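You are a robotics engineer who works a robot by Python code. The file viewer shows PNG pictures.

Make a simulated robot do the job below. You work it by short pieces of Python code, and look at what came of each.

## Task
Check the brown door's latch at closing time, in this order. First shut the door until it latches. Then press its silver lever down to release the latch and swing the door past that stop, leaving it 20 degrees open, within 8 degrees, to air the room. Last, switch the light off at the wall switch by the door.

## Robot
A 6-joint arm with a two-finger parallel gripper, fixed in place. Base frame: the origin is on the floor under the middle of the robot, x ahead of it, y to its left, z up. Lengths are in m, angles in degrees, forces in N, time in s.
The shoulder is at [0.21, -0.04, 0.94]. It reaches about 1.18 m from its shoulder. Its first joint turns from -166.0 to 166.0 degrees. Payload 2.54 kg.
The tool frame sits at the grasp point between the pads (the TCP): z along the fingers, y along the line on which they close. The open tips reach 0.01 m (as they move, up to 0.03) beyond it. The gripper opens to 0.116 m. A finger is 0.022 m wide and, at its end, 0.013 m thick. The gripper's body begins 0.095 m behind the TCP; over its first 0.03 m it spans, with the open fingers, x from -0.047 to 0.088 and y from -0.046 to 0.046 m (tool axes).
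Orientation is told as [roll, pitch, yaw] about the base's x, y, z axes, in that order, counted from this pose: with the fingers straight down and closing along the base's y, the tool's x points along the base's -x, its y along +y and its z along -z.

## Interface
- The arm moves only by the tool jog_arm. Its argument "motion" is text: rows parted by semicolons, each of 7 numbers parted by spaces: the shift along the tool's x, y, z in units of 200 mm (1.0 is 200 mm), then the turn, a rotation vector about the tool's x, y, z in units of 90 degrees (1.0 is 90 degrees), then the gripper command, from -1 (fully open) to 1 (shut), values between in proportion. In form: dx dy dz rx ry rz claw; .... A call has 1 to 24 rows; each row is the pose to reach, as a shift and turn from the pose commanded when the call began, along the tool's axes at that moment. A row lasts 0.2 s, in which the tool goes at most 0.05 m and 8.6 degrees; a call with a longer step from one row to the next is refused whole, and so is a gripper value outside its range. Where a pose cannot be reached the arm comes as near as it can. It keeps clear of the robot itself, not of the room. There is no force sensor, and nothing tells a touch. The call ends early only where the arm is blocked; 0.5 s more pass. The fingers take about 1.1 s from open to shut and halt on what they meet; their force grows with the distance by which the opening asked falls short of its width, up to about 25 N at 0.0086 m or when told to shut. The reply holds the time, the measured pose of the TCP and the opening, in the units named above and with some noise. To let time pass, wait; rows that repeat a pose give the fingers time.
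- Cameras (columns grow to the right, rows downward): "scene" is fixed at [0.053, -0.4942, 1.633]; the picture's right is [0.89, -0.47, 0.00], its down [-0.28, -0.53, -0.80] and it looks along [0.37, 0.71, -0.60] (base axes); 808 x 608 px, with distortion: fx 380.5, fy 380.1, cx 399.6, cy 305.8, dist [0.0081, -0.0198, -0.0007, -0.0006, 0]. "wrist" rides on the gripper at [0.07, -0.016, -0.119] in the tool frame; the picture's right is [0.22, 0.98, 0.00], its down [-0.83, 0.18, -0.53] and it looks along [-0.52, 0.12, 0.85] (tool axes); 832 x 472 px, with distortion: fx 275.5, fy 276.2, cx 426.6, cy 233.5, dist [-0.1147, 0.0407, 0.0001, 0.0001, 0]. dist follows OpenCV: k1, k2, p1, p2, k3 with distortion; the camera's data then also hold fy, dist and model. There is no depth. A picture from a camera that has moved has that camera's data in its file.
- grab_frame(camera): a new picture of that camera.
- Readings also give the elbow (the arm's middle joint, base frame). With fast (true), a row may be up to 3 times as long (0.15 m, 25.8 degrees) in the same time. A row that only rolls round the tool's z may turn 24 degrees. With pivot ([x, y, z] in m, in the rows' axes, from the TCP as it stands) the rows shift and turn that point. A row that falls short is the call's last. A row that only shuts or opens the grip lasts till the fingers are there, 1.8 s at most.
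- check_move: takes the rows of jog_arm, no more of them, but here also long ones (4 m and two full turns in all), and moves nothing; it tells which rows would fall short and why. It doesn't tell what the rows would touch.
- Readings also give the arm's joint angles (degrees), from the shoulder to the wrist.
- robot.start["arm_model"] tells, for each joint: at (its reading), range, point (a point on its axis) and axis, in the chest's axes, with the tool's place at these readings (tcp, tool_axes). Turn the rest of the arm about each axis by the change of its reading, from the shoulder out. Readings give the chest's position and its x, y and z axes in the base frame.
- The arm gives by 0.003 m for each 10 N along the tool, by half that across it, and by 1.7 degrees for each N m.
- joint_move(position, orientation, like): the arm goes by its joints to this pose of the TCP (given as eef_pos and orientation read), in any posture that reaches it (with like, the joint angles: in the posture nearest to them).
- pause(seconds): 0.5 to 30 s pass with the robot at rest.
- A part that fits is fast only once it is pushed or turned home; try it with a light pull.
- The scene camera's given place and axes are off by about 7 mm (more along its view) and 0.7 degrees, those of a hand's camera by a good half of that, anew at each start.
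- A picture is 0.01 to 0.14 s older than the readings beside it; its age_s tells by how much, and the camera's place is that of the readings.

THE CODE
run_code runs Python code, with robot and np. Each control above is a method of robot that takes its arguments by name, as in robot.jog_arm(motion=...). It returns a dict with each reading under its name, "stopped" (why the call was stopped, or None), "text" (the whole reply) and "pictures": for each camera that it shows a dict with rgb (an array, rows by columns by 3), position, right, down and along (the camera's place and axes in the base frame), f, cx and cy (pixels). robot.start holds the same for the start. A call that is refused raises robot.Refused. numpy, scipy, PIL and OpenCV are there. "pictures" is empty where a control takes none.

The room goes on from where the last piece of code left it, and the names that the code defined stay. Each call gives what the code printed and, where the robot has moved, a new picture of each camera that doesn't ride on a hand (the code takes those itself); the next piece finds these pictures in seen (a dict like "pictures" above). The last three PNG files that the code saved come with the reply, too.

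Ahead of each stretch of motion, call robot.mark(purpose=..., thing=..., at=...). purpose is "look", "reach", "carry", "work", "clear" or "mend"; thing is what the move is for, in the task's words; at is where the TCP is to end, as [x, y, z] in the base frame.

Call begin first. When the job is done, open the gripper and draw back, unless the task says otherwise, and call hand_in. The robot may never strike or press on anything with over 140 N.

Request:
begin()

```text
The code runs in /workdir/runs/start0.
time_s: 0.0
eef_pos: [0.0424, 0.4886, 1.3858]
orientation: [-0.2, 0.0, 0.0]
opening: 0.116
joint angles: [-107.7, 23.9, 0.0, 43.5, 0.0, 90.0, 107.7]
elbow: [0.1549, 0.1311, 1.3477]
chest position: [0.2097, 0.0016, 0.9401]
chest axes: [[1.0, 0.0004, -0.0003], [-0.0004, 1.0, -0.0012], [0.0003, 0.0012, 1.0]]
at 0 s; pictures: scene
```

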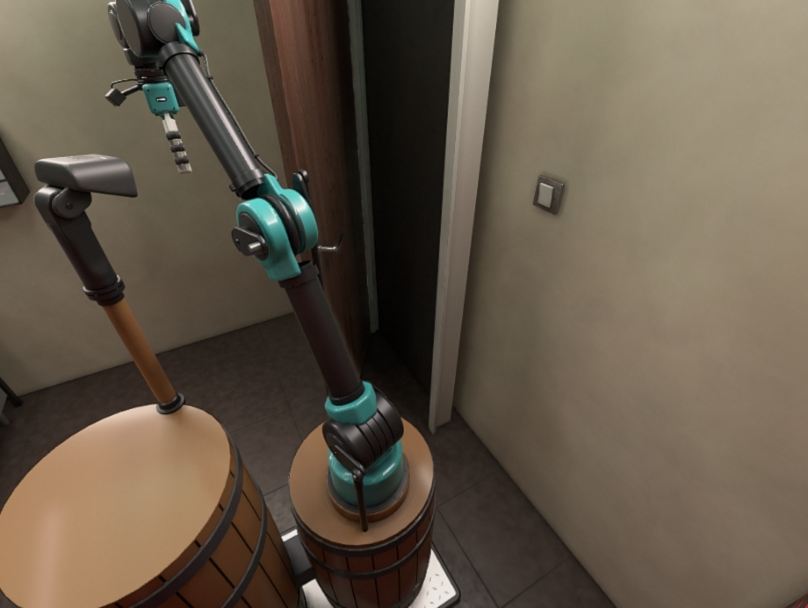

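```python
import json
from PIL import Image
s=robot.start
for k,v in s.items():
    if k!='pictures': print(k, v)
for k,p in s['pictures'].items():
    print(k,{a:b for a,b in p.items() if a!='rgb'})
r=robot.grab_frame(camera='wrist')
print(r.keys())
for k,p in r['pictures'].items():
    print(k,{a:b for a,b in p.items() if a!='rgb'})
    Image.fromarray(p['rgb']).resize((1664,944),Image.LANCZOS).save('w0.png')
im=Image.fromarray(s['pictures']['scene']['rgb'])
im.save('s0_raw.png')
im.crop((230,0,600,450)).resize((1110,1350),Image.LANCZOS).save('s0.png')
```

```text
stopped None
text time_s: 0.0
eef_pos: [0.0424, 0.4886, 1.3858]
orientation: [-0.2, 0.0, 0.0]
opening: 0.116
joint angles: [-107.7, 23.9, 0.0, 43.5, 0.0, 90.0, 107.7]
elbow: [0.1549, 0.1311, 1.3477]
chest position: [0.2097, 0.0016, 0.9401]
chest axes: [[1.0, 0.0004, -0.0003], [-0.0004, 1.0, -0.0012], [0.0003, 0.0012, 1.0]]
time_s 0.0
eef_pos [0.0424, 0.4886, 1.3858]
orientation [-0.2, 0.0, 0.0]
opening 0.116
joint angles [-107.7, 23.9, 0.0, 43.5, 0.0, 90.0, 107.7]
elbow [0.1549, 0.1311, 1.3477]
chest position [0.2097, 0.0016, 0.9401]
chest axes [[1.0, 0.0004, -0.0003], [-0.0004, 1.0, -0.0012], [0.0003, 0.0012, 1.0]]
arm_model {'at': [-107.7, 23.94, 0.0, 43.54, -0.01, 89.99, 107.68], 'range': [[-164.0, 164.0], [-52.0, 84.0], [0.0, 0.0], [28.0, 167.0], [-164.0, 164.0], [-115.0, 115.0], [-172.0, 172.0]], 'point': [[-0.0002, -0.0409, -0.1593], [-0.0003, -0.0411, 0.0007], [-0.0168, 0.0103, 0.1228], [-0.0553, 0.1304, 0.4078], [-0.1381, 0.3892, 0.6943], [-0.1685, 0.4844, 0.6944], [-0.1685, 0.4845, 0.6294]], 'axis': [[0.0003, 0.0012, -1.0], [0.0, 0.0, 0.0], [0.0, 0.0, 0.0], [0.0, 0.0, 0.0], [-0.304, 0.9527, 0.0011], [-0.9527, -0.304, -0.0008], [0.0003, 0.0015, -1.0]], 'slides': [False, False, False, False, False, False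, False], 'tcp': [-0.1684, 0.4848, 0.4494], 'tool_axes': [[-1.0, -0.0004, -0.0003], [-0.0004, 1.0, 0.0015], [0.0003, 0.0015, -1.0]]}
scene {'position': array([ 0.053 , -0.4942,  1.633 ]), 'right': array([ 0.885 , -0.4656,  0.    ]), 'down': array([-0.2809, -0.5339, -0.7975]), 'along': array([ 0.3713,  0.7058, -0.6033]), 'f': 380.5, 'cx': 399.6, 'cy': 305.8, 'fy': 380.1, 'dist': array([ 0.0081, -0.0198, -0.0007, -0.0006,  0.    ]), 'model': 'radial', 'age_s': 0.016}
wrist {'position': array([-0.0282,  0.4737,  1.508 ]), 'right': array([-0.2158,  0.9764, -0.0016]), 'down': array([0.8267, 0.1836, 0.532 ]), 'along': array([ 0.5197,  0.1135, -0.8468]), 'f': 275.5, 'cx': 426.6, 'cy': 233.5, 'fy': 276.2, 'dist': array([-1.147e-01,  4.070e-02,  1.000e-04,  1.000e-04,  0.000e+00]), 'model': 'radial', 'age_s': 0.029}
dict_keys(['stopped', 'text', 'taken', 'pictures'])
wrist {'position': array([-0.0282,  0.4737,  1.508 ]), 'right': array([-0.2158,  0.9764, -0.0016]), 'down': array([0.8267, 0.1836, 0.532 ]), 'along': array([ 0.5197,  0.1135, -0.8468]), 'f': 275.5, 'cx': 426.6, 'cy': 233.5, 'fy': 276.2, 'dist': array([-1.147e-01,  4.070e-02,  1.000e-04,  1.000e-04,  0.000e+00]), 'model': 'radial', 'age_s': 0.029}
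at 0 s; pictures: w0.png, s0_raw.png, s0.png
```

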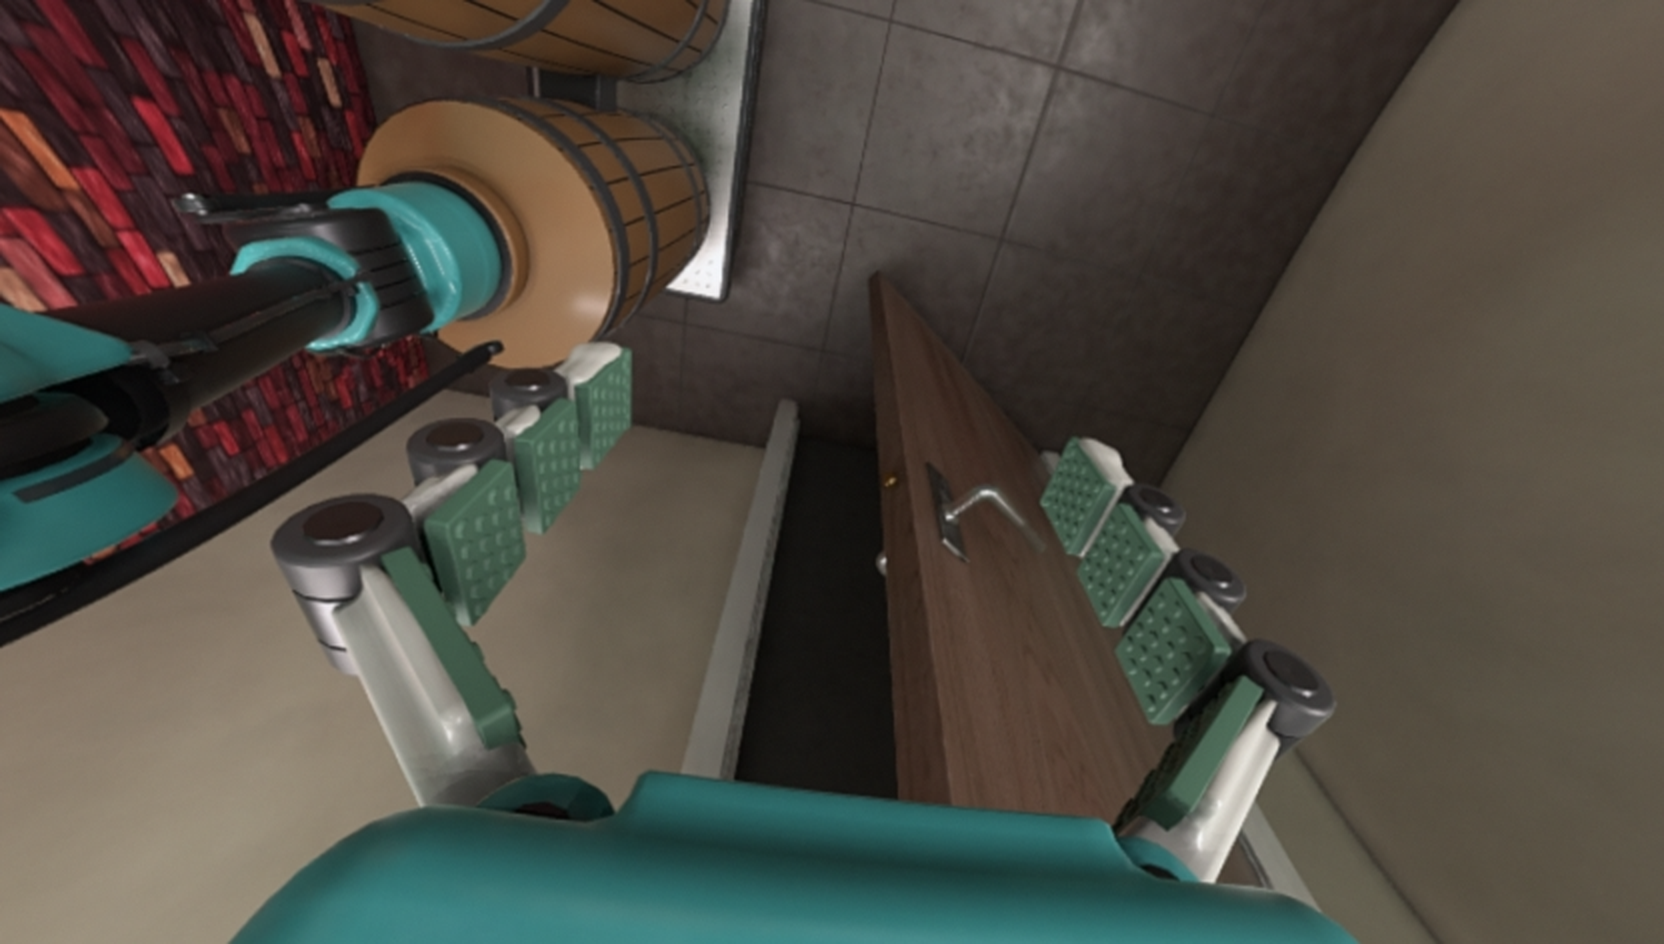

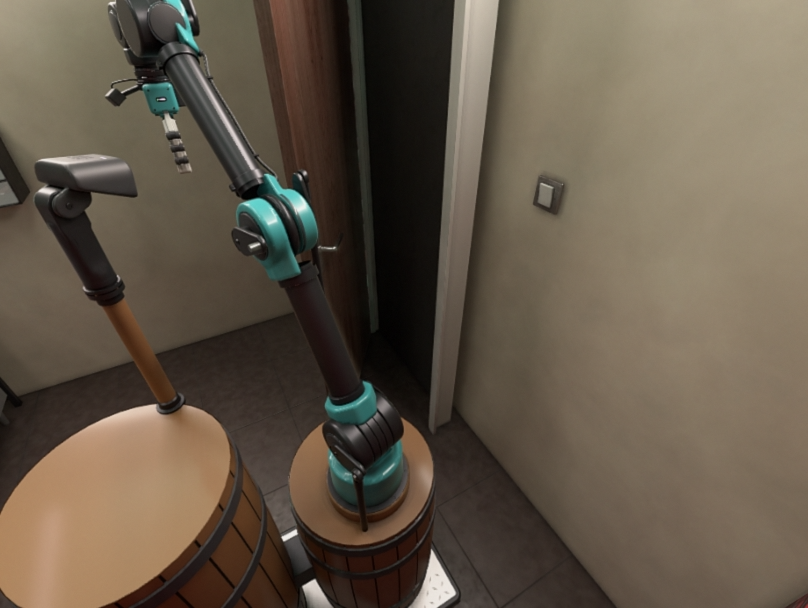

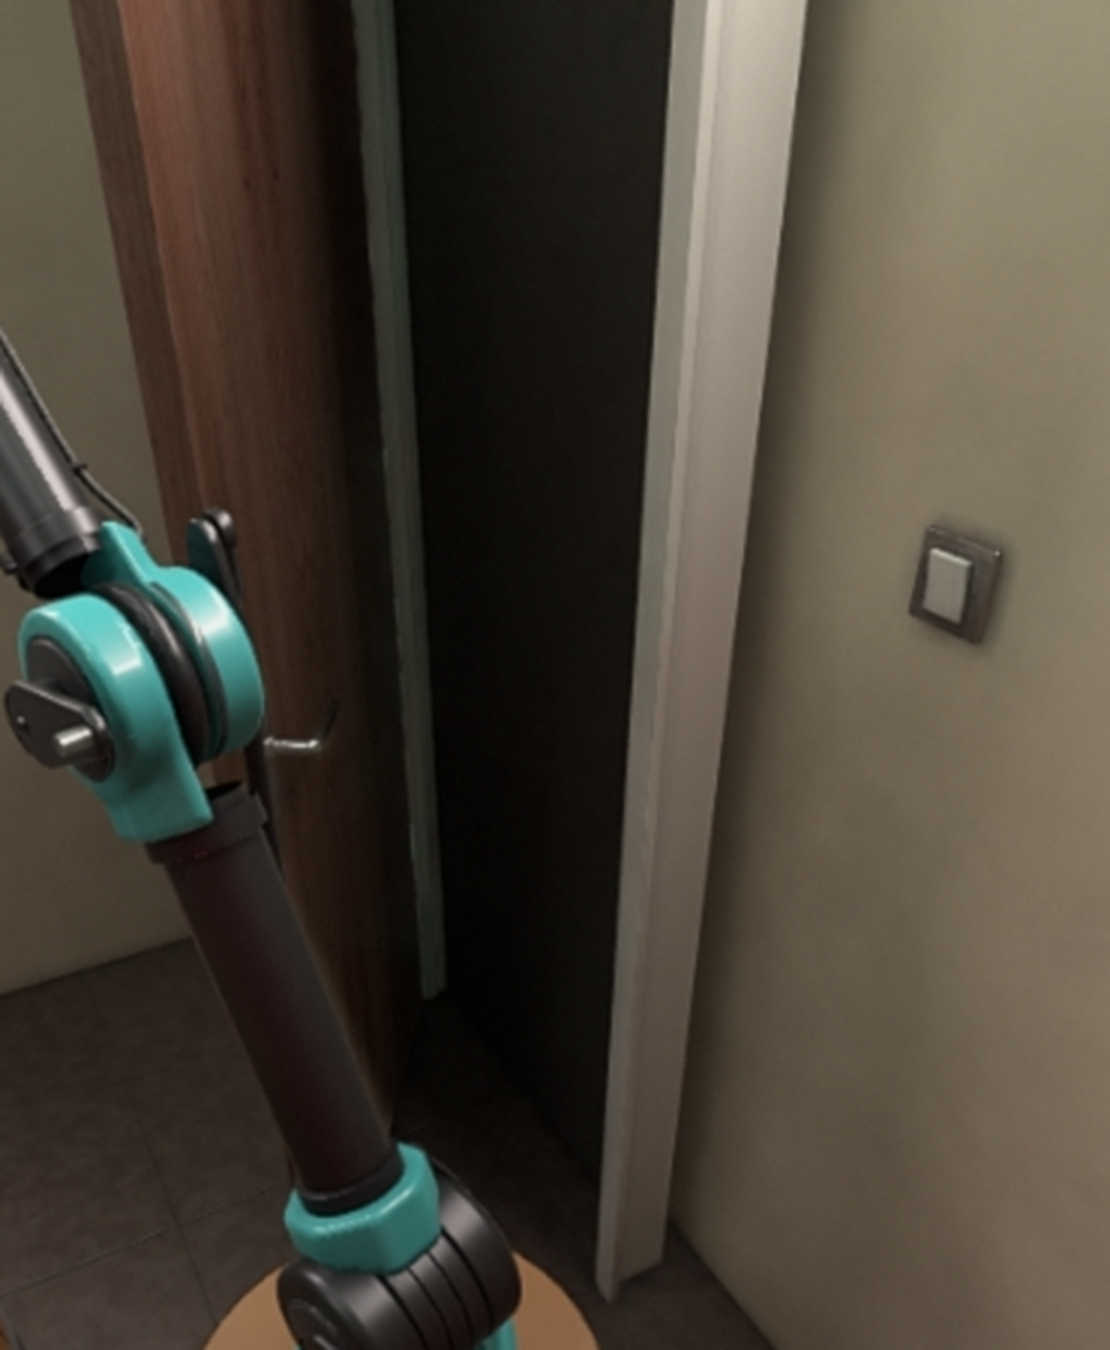

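```python
import cv2
from scipy.spatial.transform import Rotation as Rot
def grab(cam,n=8):
    ps=[robot.grab_frame(camera=cam)['pictures'][cam] for i in range(n)]
    p=dict(ps[-1]); p['rgb']=np.mean([q['rgb'].astype(float) for q in ps],0)
    return p
def K(p): return np.array([[p['f'],0,p['cx']],[0,p['fy'],p['cy']],[0,0,1.]])
def Rm(p): return np.array([p['right'],p['down'],p['along']])
def ray(p,u,v):
    x=cv2.undistortPointsIter(np.array([[[u,v]]],float),K(p),np.array(p['dist']),None,None,(cv2.TERM_CRITERIA_COUNT|cv2.TERM_CRITERIA_EPS,100,1e-9))[0,0]
    d=Rm(p).T@np.array([x[0],x[1],1]); return np.array(p['position']),d/np.linalg.norm(d)
def hit(p,u,v,ax=2,val=0):
    o,d=ray(p,u,v); return o+d*(val-o[ax])/d[ax]
def proj(p,X):
    X=np.atleast_2d(X).astype(float); c=(X-p['position'])@Rm(p).T
    return cv2.projectPoints(c,np.zeros(3),np.zeros(3),K(p),np.array(p['dist']))[0][:,0]
def tri(*obs):
    A=np.zeros((3,3));b=np.zeros(3);rs=[]
    for p,u,v in obs:
        o,d=ray(p,u,v);M=np.eye(3)-np.outer(d,d);A+=M;b+=M@o;rs.append((o,M))
    X=np.linalg.solve(A,b);return X,[float(np.linalg.norm(M@(X-o))) for o,M in rs]
from PIL import ImageDraw
def crop(p,box,sc,name,gamma=1.0,pts=None,gain=1.0,step=None):
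    a=np.clip(gain*(np.clip(p['rgb'],0,255)/255.)**gamma,0,1)*255
    im=Image.fromarray(a.astype(np.uint8)).crop(box).resize(((box[2]-box[0])*sc,(box[3]-box[1])*sc),Image.BICUBIC)
    d=ImageDraw.Draw(im)
    step=step or (10 if sc>=6 else 20 if sc>=3 else 50)
    for u in range((box[0]//step+1)*step,box[2],step):
        x=(u-box[0]+.5)*sc; d.line([(x,0),(x,8)],fill='yellow'); d.text((x+2,8),str(u),fill='yellow')
    for v in range((box[1]//step+1)*step,box[3],step):
        y=(v-box[1]+.5)*sc; d.line([(0,y),(8,y)],fill='yellow'); d.text((10,y-5),str(v),fill='yellow')
    if pts is not None:
        for u,v in pts:
            x=(u-box[0]+.5)*sc;y=(v-box[1]+.5)*sc
            d.ellipse([x-2,y-2,x+2,y+2],fill='lime')
    im.save(name)
S0=grab('scene');W0=grab('wrist')
crop(W0,(370,120,560,320),6,'a.png',0.7)
crop(S0,(290,200,480,450),5,'b.png',0.6)
crop(S0,(515,160,580,225),14,'c.png',0.9)
np.set_printoptions(precision=4,suppress=True)
print('door floor corner',hit(W0,439,136),hit(W0,434,138))
print('jamb',hit(W0,394,200),hit(S0,433,433),hit(S0,451,420),hit(S0,372,333),hit(S0,378,330))
print('wall',hit(S0,455,406),hit(S0,620,607),hit(W0,320,213),hit(W0,380,222))
print('far wall',hit(S0,20,395),hit(S0,290,313),hit(W0,582,242),hit(W0,728,2))
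```

```text
door floor corner [0.2825 0.6079 0.    ] [0.2987 0.5842 0.    ]
jamb [ 0.7077  0.4327 -0.    ] [0.7192 0.4182 0.    ] [0.8405 0.4404 0.    ] [0.7627 1.2402 0.    ] [0.8099 1.249  0.    ]
wall [0.9083 0.5038 0.    ] [ 0.9265 -0.4902  0.    ] [ 0.8943 -0.011   0.    ] [0.8775 0.3697 0.    ]
far wall [-1.1611  1.6641  0.    ] [0.3469 1.6965 0.    ] [0.7341 1.7255 0.    ] [-0.5612  1.7105  0.    ]
at 0 s; pictures: a.png, b.png, c.png
```

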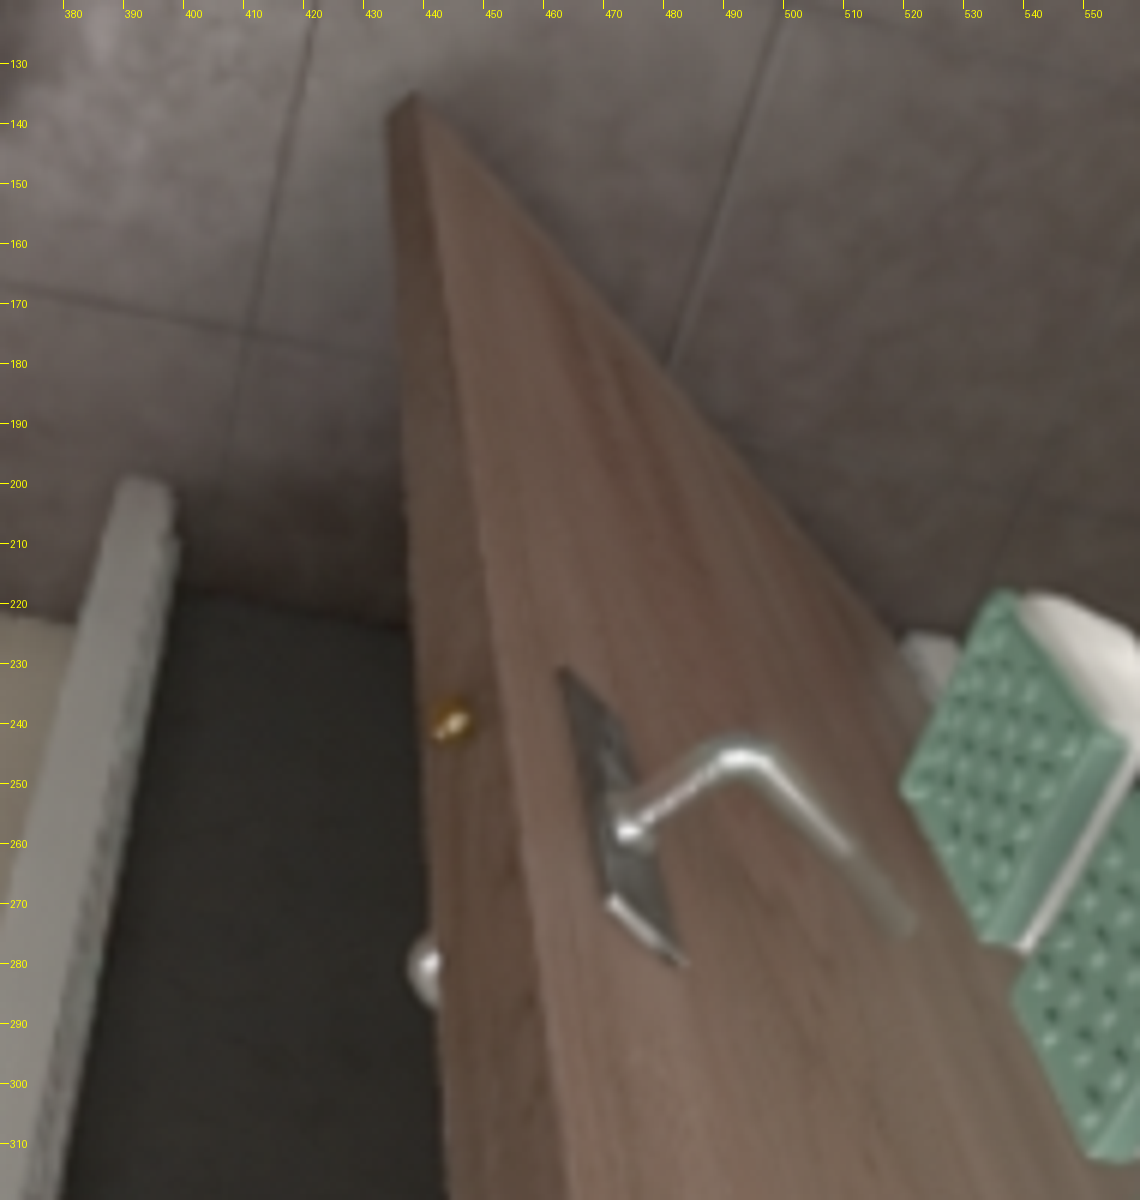

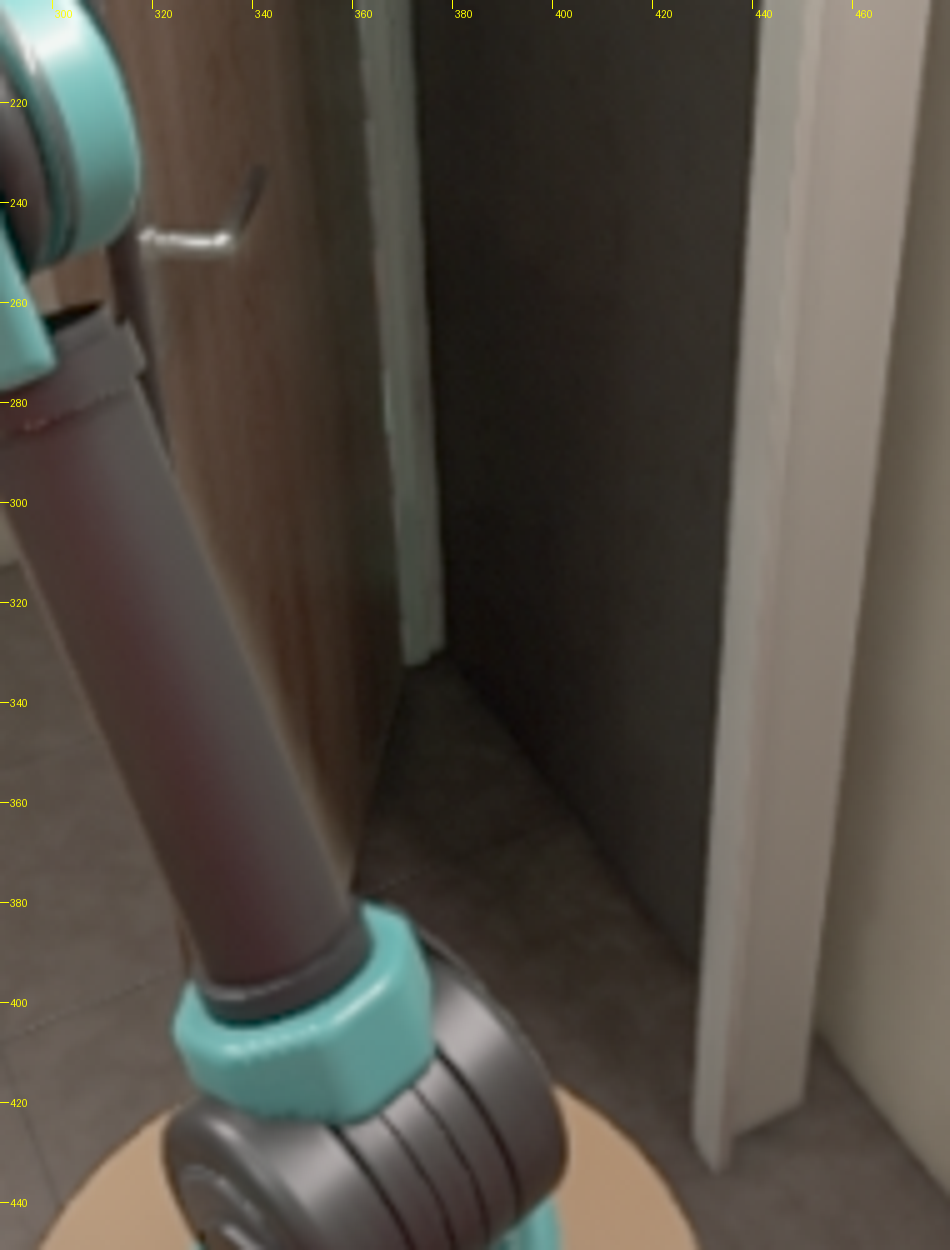

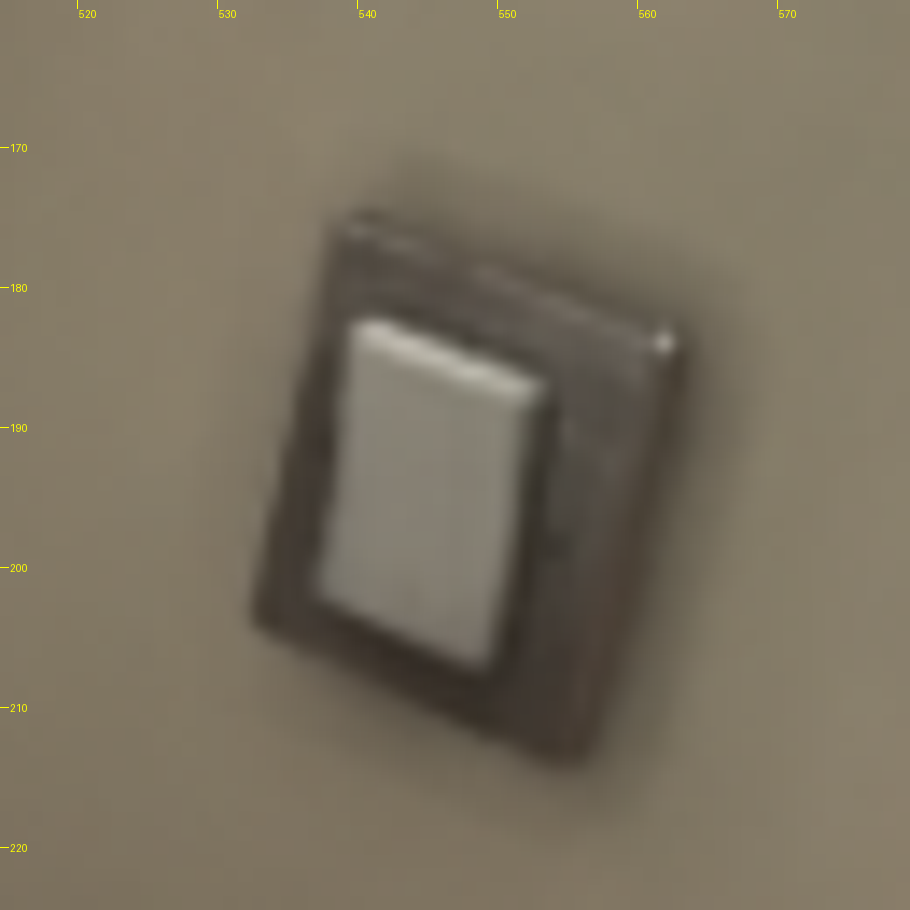

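```python
print('outer elbow',tri((S0,335,248),(W0,441,281)))
# door's free vertical edges: in scene
crop(S0,(240,0,400,200),6,'a.png',0.7)
crop(W0,(420,300,720,472),5,'b.png',0.7)
crop(W0,(300,180,420,400),6,'c.png',0.7)
for z in (0.85,0.9,0.95,1.0):
    print(z,'base',hit(W0,474,258,2,z),'elbow',hit(W0,492,246,2,z),'tip',hit(W0,521,274,2,z))
    print('   outer',hit(S0,318,247,2,z),hit(S0,335,248,2,z),hit(S0,341,233,2,z))
print('bottom edge',hit(W0,439,135.5,2,0.01),hit(W0,480,182,2,0.01),hit(W0,519,226,2,0.01))
print('bottom edge S',hit(S0,370,338,2,0.01),hit(S0,360,378,2,0.01))
for x in (0.87,0.88,0.89,0.9):
    print(x,hit(S0,545,195,0,x),hit(S0,538,175.5,0,x),hit(S0,562,184,0,x),hit(S0,555,214,0,x),hit(S0,532.5,204,0,x))
```

```text
outer elbow (array([0.3869, 0.599 , 1.0251]), [0.0010513383565413734, 0.0010513383565414788])
0.85 base [0.4293 0.7194 0.85  ] elbow [0.3762 0.7577 0.85  ] tip [0.4581 0.8854 0.85  ]
   outer [0.4202 0.9541 0.85  ] [0.4815 0.912  0.85  ] [0.5549 1.0338 0.85  ]
0.9 base [0.3946 0.7007 0.9   ] elbow [0.3455 0.7361 0.9   ] tip [0.4212 0.8542 0.9   ]
   outer [0.3967 0.8616 0.9   ] [0.4541 0.8222 0.9   ] [0.5228 0.9362 0.9   ]
0.95 base [0.3598 0.682  0.95  ] elbow [0.3148 0.7145 0.95  ] tip [0.3842 0.8229 0.95  ]
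   outer [0.3733 0.7692 0.95  ] [0.4268 0.7324 0.95  ] [0.4908 0.8387 0.95  ]
1.0 base [0.325  0.6634 1.    ] elbow [0.284  0.6929 1.    ] tip [0.3473 0.7916 1.    ]
   outer [0.3498 0.6767 1.    ] [0.3994 0.6426 1.    ] [0.4587 0.7411 1.    ]
bottom edge [0.2779 0.6064 0.01  ] [0.4812 0.9004 0.01  ] [0.708  1.2386 0.01  ]
bottom edge S [0.7272 1.1915 0.01  ] [0.5387 0.9096 0.01  ]
0.87 [0.87   0.2115 1.2497] [0.87   0.2504 1.2911] [0.87   0.1661 1.294 ] [0.87   0.1637 1.2135] [0.87   0.2478 1.2112]
0.88 [0.88   0.2202 1.245 ] [0.88   0.2595 1.2869] [0.88   0.1742 1.2898] [0.88   0.1717 1.2084] [0.88   0.2569 1.2061]
0.89 [0.89   0.2288 1.2403] [0.89   0.2686 1.2827] [0.89   0.1823 1.2857] [0.89   0.1798 1.2032] [0.89   0.266  1.2009]
0.9 [0.9    0.2374 1.2357] [0.9    0.2777 1.2785] [0.9    0.1904 1.2815] [0.9    0.1878 1.1981] [0.9    0.275  1.1957]
at 0 s; pictures: a.png, b.png, c.png
```

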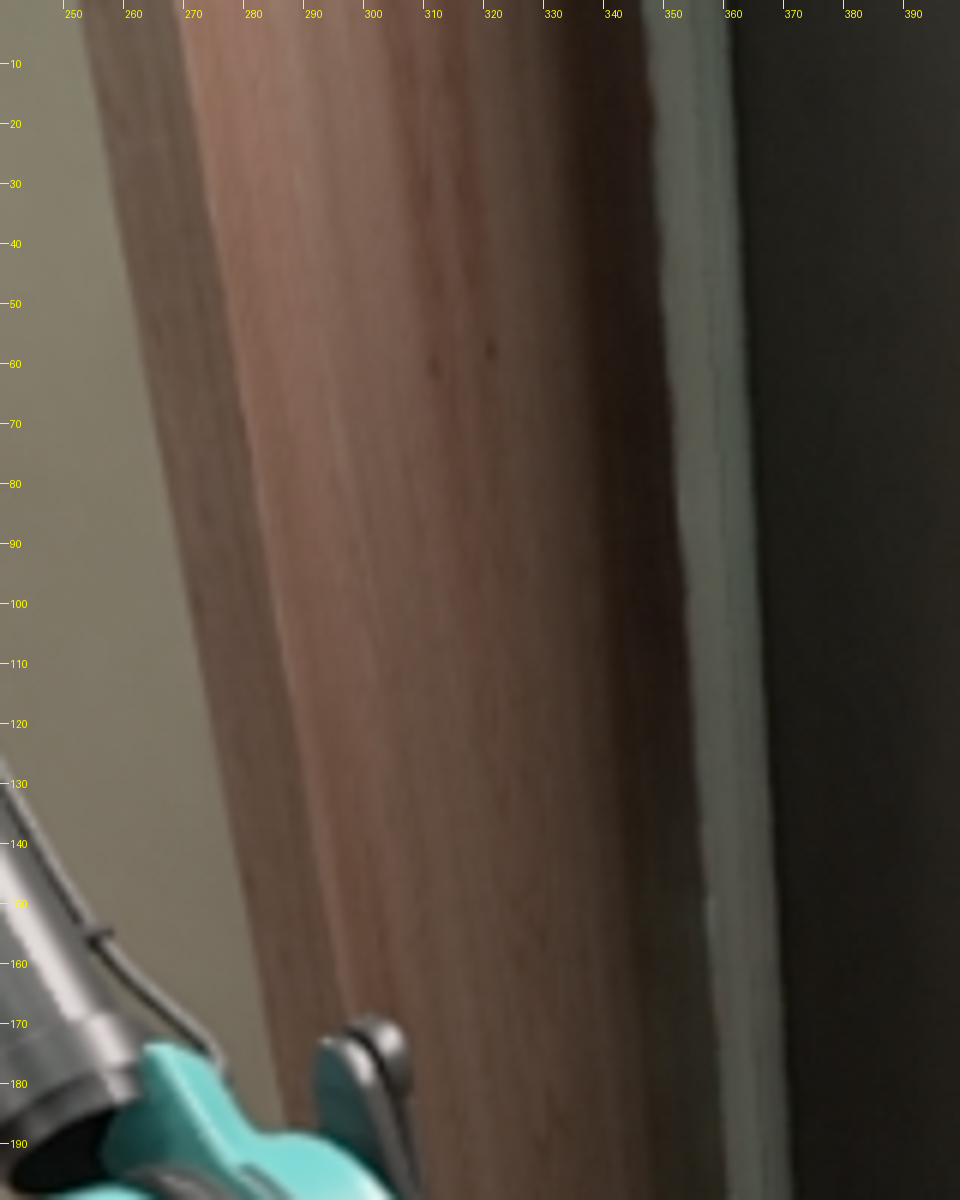

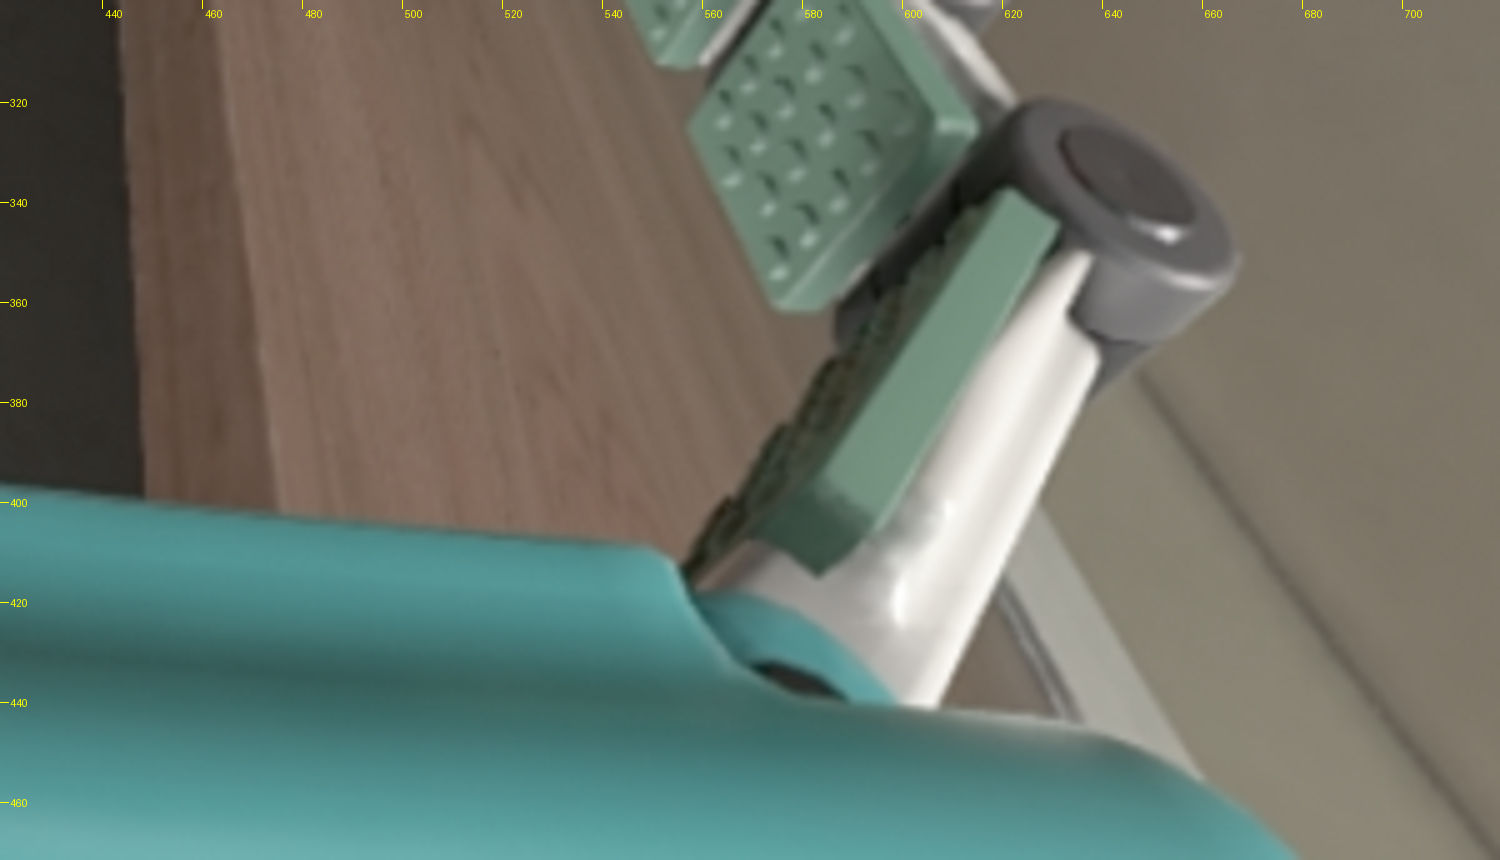

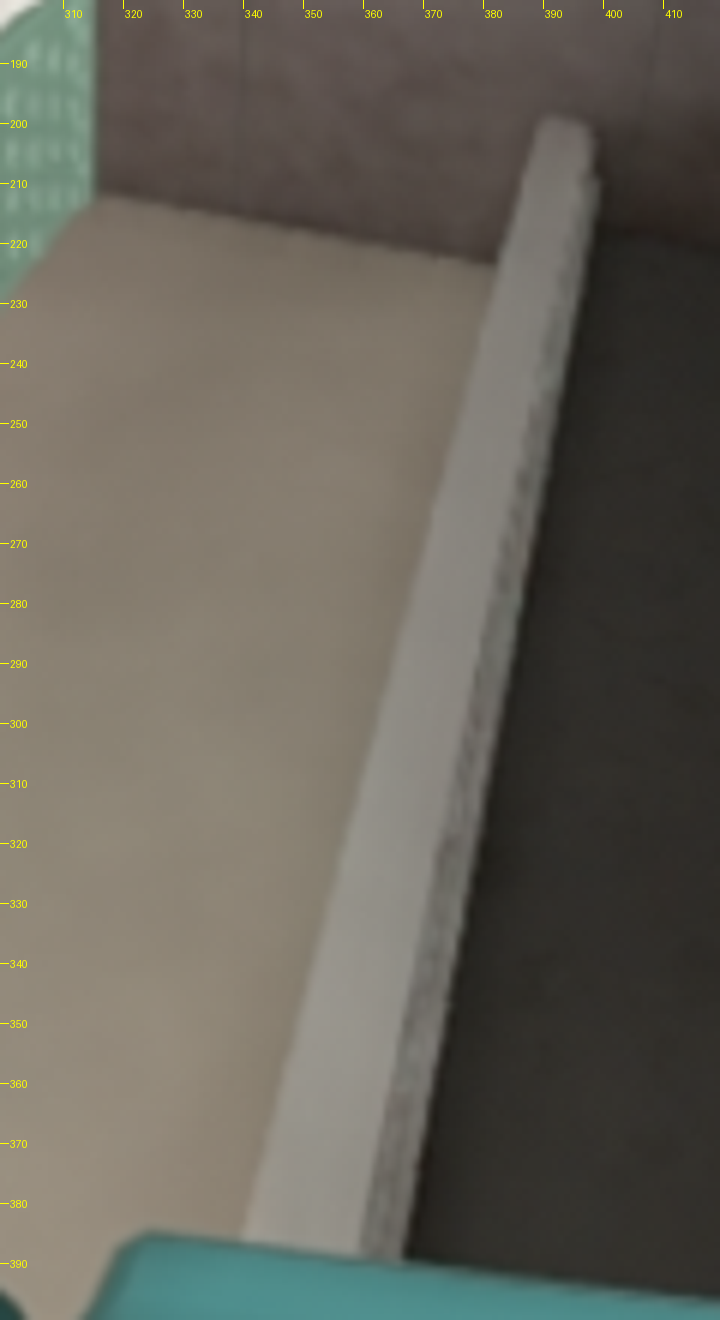

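```python
from scipy.ndimage import map_coordinates, gaussian_filter
from scipy.optimize import least_squares
def edge(p,a,b,n=20,w=3.0,sign=0,ch=None):
    g=p['rgb'].mean(2) if ch is None else p['rgb']@np.array(ch)
    g=gaussian_filter(g,0.6)
    a=np.array(a,float);b=np.array(b,float);t=(b-a)/np.linalg.norm(b-a);nn=np.array([t[1],-t[0]])
    out=[];s=np.arange(-w,w+.01,0.1)
    for f in np.linspace(0,1,n):
        c=a+(b-a)*f;pr=0
        for k in (-2,-1,0,1,2):
            P=c+k*t+s[:,None]*nn
            pr=pr+map_coordinates(g,[P[:,1],P[:,0]],order=3,mode='nearest')
        d=np.gradient(pr); d=np.abs(d) if sign==0 else d*sign
        i=np.argmax(d)
        if 0<i<len(s)-1: out.append(c+s[i]*nn)
    return np.array(out)
E={}
E['W_edge_in']=edge(W0,(440,145),(475,398))
E['W_edge_out']=edge(W0,(437.5,215),(448.5,395))
E['W_bottom']=edge(W0,(443,140),(515,222))
E['W_jamb_o']=edge(W0,(387,206),(340.5,383))
E['W_jamb_i']=edge(W0,(398,220),(367,385))
E['W_wall']=edge(W0,(320,212.5),(378,222.5),n=10)
E['W_far']=edge(W0,(590,230),(724,8),w=5)
E['S_edge_in']=edge(S0,(253,3),(285,178))
E['S_edge_out']=edge(S0,(269.5,3),(297,165),ch=[1,-0.5,0])
E['S_jamb_i']=edge(S0,(454,3),(428.5,420),w=4)
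E['S_jamb_b']=edge(S0,(498,3),(451,415),w=4)
E['S_hj']=edge(S0,(360.5,3),(378,325),w=4)
E['S_hd']=edge(S0,(347,3),(370,328),w=4)
E['S_wall']=edge(S0,(458,411),(615,601),w=5)
E['S_far']=edge(S0,(25,394),(135,361),w=5)
for k,v in E.items():
    p=W0 if k[0]=='W' else S0
    D=np.array([ray(p,*q)[1] for q in v])
    if any(x in k for x in('wall','far','bottom')):
        P=np.array([hit(p,*q,2,0.008 if 'bottom' in k else 0) for q in v]);c=P.mean(0);u=np.linalg.svd(P-c)[2][0]
        print(k,len(v),c,np.degrees(np.arctan(u[1]/u[0])),np.std((P-c)@np.array([-u[1],u[0],0])))
    else:
        az=np.degrees(np.arctan2(D[:,1],D[:,0]));print(k,len(v),az.round(2))
print(hit(W0,389,199.5),hit(W0,397.5,200.5),hit(W0,399,209),hit(W0,520,225),hit(W0,528,226))
print(hit(S0,428.5,427),hit(S0,433,434),hit(S0,436,427),hit(S0,450.5,419.5),hit(S0,371,332.5),hit(S0,378,329))
for q in [(618,417),(633,443),(621,417),(637,444),(627,400),(660,455),(647,374),(719,471)]:
    o,d=ray(W0,*q);print(q,np.degrees(np.arctan2(d[1],d[0])),hit(W0,*q,0,0.70))
```

```text
W_edge_in 20 [22.94 23.01 22.88 22.74 22.68 22.55 22.48 22.43 22.43 22.34 22.35 22.31
 22.32 22.27 22.32 22.37 22.32 22.22 22.23 22.2 ]
W_edge_out 20 [17.1  17.2  17.05 17.18 17.05 17.17 17.05 17.26 17.   17.08 16.96 17.06
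 16.93 17.02 16.93 16.97 16.88 16.97 16.89 16.93]
W_bottom 19 [0.4898 0.9183 0.008 ] 55.28478848637112 0.000912637335014801
W_jamb_o 20 [-5.27 -5.23 -5.36 -5.33 -5.24 -5.29 -5.35 -5.28 -5.28 -5.34 -5.34 -5.37
 -5.38 -5.36 -5.4  -5.39 -5.42 -5.44 -5.45 -5.47]
W_jamb_i 20 [ 0.13  0.17  0.16  0.14  0.13  0.08  0.07  0.08  0.09  0.05 -0.03  0.01
 -0.01 -0.01 -0.03 -0.   -0.05 -0.03 -0.05 -0.03]
W_wall 10 [0.8903 0.173  0.    ] -89.93697732508791 0.0008192377206124592
W_far 20 [-0.0459  1.7111 -0.    ] 0.06125855272702579 0.0003461483258793107
S_edge_in 20 [79.05 79.05 79.03 79.03 79.04 79.02 79.02 79.02 79.   79.   79.   78.98
 78.97 78.96 78.97 78.95 78.93 78.93 78.94 78.94]
S_edge_out 20 [77.28 77.27 77.25 77.25 77.25 77.22 77.22 77.22 77.21 77.22 77.22 77.22
 77.23 77.21 77.17 77.19 77.19 77.17 77.13 77.12]
S_jamb_i 20 [55.84 55.86 55.82 55.79 55.79 55.76 55.75 55.74 55.69 55.64 55.66 55.61
 55.61 55.54 55.48 55.47 55.43 55.39 55.34 55.25]
S_jamb_b 20 [50.77 50.75 50.74 50.71 50.69 50.67 50.64 50.64 50.58 50.6  50.56 50.52
 50.5  50.47 50.4  50.39 50.33 50.27 50.25 50.15]
S_hj 20 [66.83 66.8  66.79 66.78 66.76 66.74 66.72 66.71 66.7  66.68 66.66 66.68
 66.64 66.62 66.6  66.58 66.53 66.49 66.46 66.47]
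S_hd 20 [68.43 68.33 68.35 68.39 68.37 68.39 68.34 68.34 68.34 68.34 68.23 68.25
 68.24 68.24 68.2  68.2  68.2  68.12 68.09 68.06]
S_wall 20 [ 0.9085 -0.055   0.    ] -89.11856224505868 0.0003861582544309534
S_far 20 [-0.8724  1.671   0.    ] 1.3419439282189969 0.0007211138763594442
[0.7108 0.4027 0.    ] [0.7064 0.4539 0.    ] [0.7611 0.4723 0.    ] [0.7045 1.2472 0.    ] [0.6999 1.3017 0.    ]
[0.7175 0.4581 0.    ] [ 0.7162  0.4134 -0.    ] [0.7507 0.4406 0.    ] [0.8399 0.4441 0.    ] [0.759  1.2477 0.    ] [0.8142 1.2582 0.    ]
(618, 417) 45.824776438299125 [0.7    1.2232 1.1519]
(633, 443) 45.94754626575271 [0.7    1.2264 1.2173]
(621, 417) 46.24227697025582 [0.7    1.2342 1.1512]
(637, 444) 46.385770616081125 [0.7    1.238  1.2188]
(627, 400) 48.3978303800501 [0.7    1.2938 1.0972]
(660, 455) 48.371839361954315 [0.7    1.2931 1.2385]
(647, 374) 53.35977734461176 [0.7    1.4528 0.9944]
(719, 471) 53.28182265700136 [0.7    1.45   1.2527]
at 0 s; pictures: none, as the robot has not moved
```

```python
def adj(p,x):
    q=dict(p);R=Rot.from_rotvec(x[3:6]).as_matrix()
    q['position']=np.array(p['position'])+x[:3]
    for k in('right','down','along'): q[k]=R@np.array(p[k])
    return q
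def rays(p,pts):
    x=cv2.undistortPointsIter(np.array(pts,float)[:,None],K(p),np.array(p['dist']),None,None,(3,100,1e-9))[:,0]
    d=np.c_[x,np.ones(len(x))]@Rm(p);return d/np.linalg.norm(d,axis=1)[:,None]
def lres(p,pts,P,u):
    n=np.cross(np.array(P)-p['position'],u);n/=np.linalg.norm(n);return rays(p,pts)@n*p['f']
ez=np.array([0,0,1.])
def res(x):
    S=adj(S0,x[:6]);W=adj(W0,x[6:12])
    ex,ey,th,T,xw,yf,jx,jy,jox,joy,sbx,sby,h1,h2=x[12:]
    u=np.array([np.sin(th),np.cos(th),0]);n=np.array([np.cos(th),-np.sin(th),0]);e=np.array([ex,ey,0])
    r=[lres(W,E['W_edge_in'][3:],e,ez),lres(W,E['W_edge_out'],e+T*n,ez),lres(S,E['S_edge_in'],e,ez),lres(S,E['S_edge_out'],e+T*n,ez),
       lres(W,E['W_bottom'],e+[0,0,.008],u),lres(W,E['W_wall'],[xw,0,0],[0,1,0]),lres(S,E['S_wall'],[xw,0,0],[0,1,0]),
       lres(W,E['W_far'],[0,yf,0],[1,0,0]),lres(S,E['S_far'],[0,yf,0],[1,0,0]),
       lres(W,E['W_jamb_o'],[jox,joy,0],ez),lres(W,E['W_jamb_i'],[0.76,jy,0],ez),lres(S,E['S_jamb_i'],[jx,0.46,0],ez),lres(S,E['S_jamb_b'],[0.83,sby,0],ez),
       lres(S,E['S_hj'],[h1,1.25,0],ez),lres(S,E['S_hd'],[h2,1.25,0],ez)]
    r=[a/np.sqrt(len(a))*2/0.5 for a in r]
    r+= [proj(W,[jox,joy,0])[0]-[389,199.5],proj(S,[jox,joy,0])[0]-[433,434],[sbx]]
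    r+= [x[:3]/0.006,x[3:6]/np.radians(.6),x[6:9]/.003,x[9:12]/np.radians(.35)]
    return np.concatenate(r)
x0=np.r_[np.zeros(12),.28,.6,.6,.035,.89,1.71,.71,.47,.71,.40,0,.43,.8,.75]
f=least_squares(res,x0);x=f.x
print(f.cost,x[:3],np.degrees(x[3:6]),x[6:9],np.degrees(x[9:12]));print(x[12:],np.degrees(x[14]))
sadj=x[:6].copy();wadj0=x[6:12].copy()
S=adj(S0,sadj);W=adj(W0,wadj0)
print('outer elbow',tri((S,335,248),(W,441,281)))
z=tri((S,335,248),(W,441,281))[0][2]
print('base',hit(W,474,258,2,z),'elbow',hit(W,492,246,2,z),'tip',hit(W,521,274,2,z))
print(hit(W,389,199.5),hit(W,397.5,200.5),hit(W,399,209),hit(W,520,225),hit(W,528,226))
print(hit(S,428.5,427),hit(S,433,434),hit(S,436,427),hit(S,450.5,419.5),hit(S,371,332.5),hit(S,378,329))
for q in [(618,417),(633,443),(621,417),(637,444),(627,400),(660,455),(647,374),(719,471)]:
    print(q,hit(W,*q,0,0.705))
print('switch',hit(S,545,195,0,.878),hit(S,538,175.5,0,.882),hit(S,562,184,0,.882),hit(S,555,214,0,.882),hit(S,532.5,204,0,.882))
```

```text
4.533247865693505 [-0.0039 -0.0028  0.0001] [ 0.1869  0.3904 -0.6995] [ 0.001   0.0007 -0.0004] [-0.1748 -0.1275  0.0183]
[0.2743 0.597  0.6054 0.0381 0.8965 1.7034 0.7157 0.4728 0.7129 0.4032
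 0.     0.435  0.823  0.765 ] 34.68774157568585
outer elbow (array([0.393 , 0.5995, 1.0224]), [0.00024630640472677744, 0.00024630640472656347])
base [0.3113 0.6542 1.0224] elbow [0.272  0.6824 1.0224] tip [0.3323 0.7766 1.0224]
[0.7159 0.3989 0.    ] [0.7114 0.4502 0.    ] [0.7661 0.4686 0.    ] [0.7081 1.2429 0.    ] [0.7033 1.2973 0.    ]
[ 0.7135  0.4518 -0.    ] [0.7117 0.407  0.    ] [0.7464 0.4337 0.    ] [0.8352 0.4358 0.    ] [0.7657 1.2425 0.    ] [0.8208 1.252  0.    ]
(618, 417) [0.705  1.2266 1.1491]
(633, 443) [0.705  1.2302 1.2148]
(621, 417) [0.705  1.2376 1.1484]
(637, 444) [0.705  1.2419 1.2162]
(627, 400) [0.705  1.2973 1.094 ]
(660, 455) [0.705  1.2973 1.2359]
(647, 374) [0.705  1.4564 0.9904]
(719, 471) [0.705  1.4552 1.2496]
switch [0.878  0.205  1.2437] [0.882  0.2469 1.2841] [0.882  0.1625 1.2864] [0.882  0.1608 1.2046] [0.882  0.2451 1.2031]
at 0 s; pictures: none, as the robot has not moved
```

```python
R0=np.diag([-1.,1,-1])
def Rof(o): return Rot.from_euler('xyz',o,degrees=True).as_matrix()@R0
def Oof(R): return Rot.from_matrix(R@R0.T).as_euler('xyz',degrees=True)
def rv(ax,deg): return Rot.from_rotvec(np.array(ax,float)/np.linalg.norm(ax)*np.radians(deg)).as_matrix()
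SH=np.array([0.2095,-0.0395,0.9408])
def ik(P,R):
    w=P-0.245*R[:,2];d=w-SH;az=np.arctan2(d[1],d[0]);r=np.hypot(d[0],d[1])-0.1;h=d[2]
    L=np.hypot(r,h);a=np.arctan2(r,h)
    c=(0.445**2+L*L-0.395**2)/(2*0.445*L)
    q2=a-np.arccos(np.clip(c,-1,1));q4=np.arctan2(r-0.445*np.sin(q2),h-0.445*np.cos(q2))
    rho=np.array([np.cos(az),np.sin(az),0]);t=np.cross(ez,rho);z=R[:,2]
    q6=np.arccos(z@rho);q5=np.arctan2(z@t,-z[2])
    Rw=rv(rho,np.degrees(q5))@rv(t,np.degrees(q6)-90)
    xx=Rw.T@R[:,0]; q7=np.arctan2(xx@t,-xx@rho)
    return np.degrees([-az,q2,q4,q5,q6,q7]).round(1),round(L,3)
print(ik(np.array(s['eef_pos']),Rof(s['orientation'])))
G=dict(H=np.array([0.728,1.240,0]),th0=34.7,z=1.0224)
def dframe(th):
    t=np.radians(th);return np.array([np.sin(t),np.cos(t),0]),np.array([np.cos(t),-np.sin(t),0])
u0,n0=dframe(34.7);e0=np.array([0.2743,0.597,0])
A0=e0+0.069*u0-0.054*n0+[0,0,G['z']]   # lever elbow at start
def grip0(delta,phi,side,arm=0.08):
    z=rv(ez,delta)@n0;xx=np.cross(ez,z)*side;R=np.c_[xx,np.cross(z,xx),z]
    return A0+arm*u0, rv(u0,phi)@R
def swing(P,R,th,lev,A=None,H=None,th0=34.7):
    A=A0 if A is None else A;H=G['H'] if H is None else H
    n=dframe(th0)[1];Q=rv(n,-lev);P=A+Q@(P-A);R=Q@R
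    Q=rv(ez,th0-th);return H+Q@(P-H),Q@R
for side in(1,-1):
  for delta,phi in[(25,0),(25,20),(25,30),(20,30),(20,40),(30,30)]:
    P,R=grip0(delta,phi,side);print(side,delta,phi,R[:,2])
    for th,lev in[(34.7,0),(17,0),(0,0),(0,45),(20,0)]: print('    ',th,lev,*ik(*swing(P,R,th,lev)))
```

```text
(array([-107.5,   23.7,   44.4,    0.1,   90.2,  107.5]), np.float64(0.826))
1 25 0 [ 0.9857 -0.1685  0.    ]
     34.7 0 [ -99.3   58.2  112.8  -90.   109.  -180. ] 0.747
     17 0 [-87.3  37.1 133.8 -90.   79.3 180. ] 0.56
     0 0 [-66.4  31.1 139.3 -90.   41.4 180. ] 0.494
     0 45 [-66.6  30.  136.6 -67.3  50.7 122.9] 0.503
     20 0 [ -90.1   39.6  131.4  -90.    85.1 -180. ] 0.585
1 25 20 [ 0.9408 -0.1374 -0.31  ]
     34.7 0 [ -98.6   52.7  106.5  -71.2  106.1 -165.9] 0.75
     17 0 [ -86.1   30.6  124.8  -71.5   77.4 -175.4] 0.573
     0 0 [-65.2  24.5 128.8 -62.5  42.2 167.7] 0.517
     0 45 [-67.4  30.8 125.7 -55.6  66.4 125.6] 0.569
     20 0 [ -89.    33.2  123.   -71.8   83.  -173.6] 0.596
1 25 30 [ 0.8859 -0.0994 -0.4532]
     34.7 0 [ -97.8   49.5  104.1  -62.3  102.6 -159.7] 0.747
     17 0 [ -84.7   27.8  120.6  -62.1   75.3 -174. ] 0.58
     0 0 [-63.8  22.6 123.6 -48.8  43.4 161.2] 0.536
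     0 45 [-67.   32.2 120.4 -49.7  73.3 127.6] 0.604
     20 0 [ -87.7   30.3  119.   -62.7   80.6 -171.1] 0.602
1 20 30 [ 0.8638 -0.1821 -0.4698]
     34.7 0 [ -97.3   52.5  100.8  -60.6  106.9 -159.6] 0.767
     17 0 [ -85.    29.8  118.6  -61.5   80.5 -174. ] 0.601
     0 0 [-65.2  23.9 122.1 -51.7  49.3 163.9] 0.551
     0 45 [-68.   34.3 120.7 -53.9  77.3 129.3] 0.613
     20 0 [ -87.8   32.4  116.9  -61.9   85.6 -171.2] 0.623
1 20 40 [ 0.7865 -0.1286 -0.604 ]
     34.7 0 [ -96.1   49.    99.1  -51.8  102.2 -154.6] 0.761
     17 0 [ -83.    27.4  114.8  -51.8   77.8 -173.4] 0.609
     0 0 [-63.2  22.9 117.2 -39.   51.  158.1] 0.573
     0 45 [-67.   36.4 115.4 -47.7  83.7 131. ] 0.649
     20 0 [ -85.9   29.8  113.3  -52.5   82.4 -169.8] 0.628
1 30 30 [ 0.9012 -0.0159 -0.433 ]
     34.7 0 [ -98.3   46.8  107.2  -64.    98.4 -159.8] 0.727
     17 0 [ -84.3   25.9  122.6  -62.5   69.9 -174. ] 0.559
     0 0 [-62.2  21.5 125.  -44.8  37.6 157.5] 0.522
     0 45 [-65.7  30.2 120.1 -45.2  69.4 125.3] 0.595
     20 0 [ -87.5   28.3  121.1  -63.4   75.4 -171.1] 0.58
-1 25 0 [ 0.9857 -0.1685  0.    ]
     34.7 0 [-99.3  58.2 112.8 -90.  109.    0. ] 0.747
     17 0 [-87.3  37.1 133.8 -90.   79.3  -0. ] 0.56
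     0 0 [-66.4  31.1 139.3 -90.   41.4  -0. ] 0.494
     0 45 [-66.6  30.  136.6 -67.3  50.7 -57.1] 0.503
     20 0 [-90.1  39.6 131.4 -90.   85.1   0. ] 0.585
-1 25 20 [ 0.9408 -0.1374 -0.31  ]
     34.7 0 [-98.6  52.7 106.5 -71.2 106.1  14.1] 0.75
     17 0 [-86.1  30.6 124.8 -71.5  77.4   4.6] 0.573
     0 0 [-65.2  24.5 128.8 -62.5  42.2 -12.3] 0.517
     0 45 [-67.4  30.8 125.7 -55.6  66.4 -54.4] 0.569
     20 0 [-89.   33.2 123.  -71.8  83.    6.4] 0.596
-1 25 30 [ 0.8859 -0.0994 -0.4532]
     34.7 0 [-97.8  49.5 104.1 -62.3 102.6  20.3] 0.747
     17 0 [-84.7  27.8 120.6 -62.1  75.3   6. ] 0.58
     0 0 [-63.8  22.6 123.6 -48.8  43.4 -18.8] 0.536
     0 45 [-67.   32.2 120.4 -49.7  73.3 -52.4] 0.604
     20 0 [-87.7  30.3 119.  -62.7  80.6   8.9] 0.602
-1 20 30 [ 0.8638 -0.1821 -0.4698]
     34.7 0 [-97.3  52.5 100.8 -60.6 106.9  20.4] 0.767
     17 0 [-85.   29.8 118.6 -61.5  80.5   6. ] 0.601
     0 0 [-65.2  23.9 122.1 -51.7  49.3 -16.1] 0.551
     0 45 [-68.   34.3 120.7 -53.9  77.3 -50.7] 0.613
     20 0 [-87.8  32.4 116.9 -61.9  85.6   8.8] 0.623
-1 20 40 [ 0.7865 -0.1286 -0.604 ]
     34.7 0 [-96.1  49.   99.1 -51.8 102.2  25.4] 0.761
     17 0 [-83.   27.4 114.8 -51.8  77.8   6.6] 0.609
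     0 0 [-63.2  22.9 117.2 -39.   51.  -21.9] 0.573
     0 45 [-67.   36.4 115.4 -47.7  83.7 -49. ] 0.649
     20 0 [-85.9  29.8 113.3 -52.5  82.4  10.2] 0.628
-1 30 30 [ 0.9012 -0.0159 -0.433 ]
     34.7 0 [-98.3  46.8 107.2 -64.   98.4  20.2] 0.727
     17 0 [-84.3  25.9 122.6 -62.5  69.9   6. ] 0.559
     0 0 [-62.2  21.5 125.  -44.8  37.6 -22.5] 0.522
     0 45 [-65.7  30.2 120.1 -45.2  69.4 -54.7] 0.595
     20 0 [-87.5  28.3 121.1 -63.4  75.4   8.9] 0.58
at 0 s; pictures: none, as the robot has not moved
```

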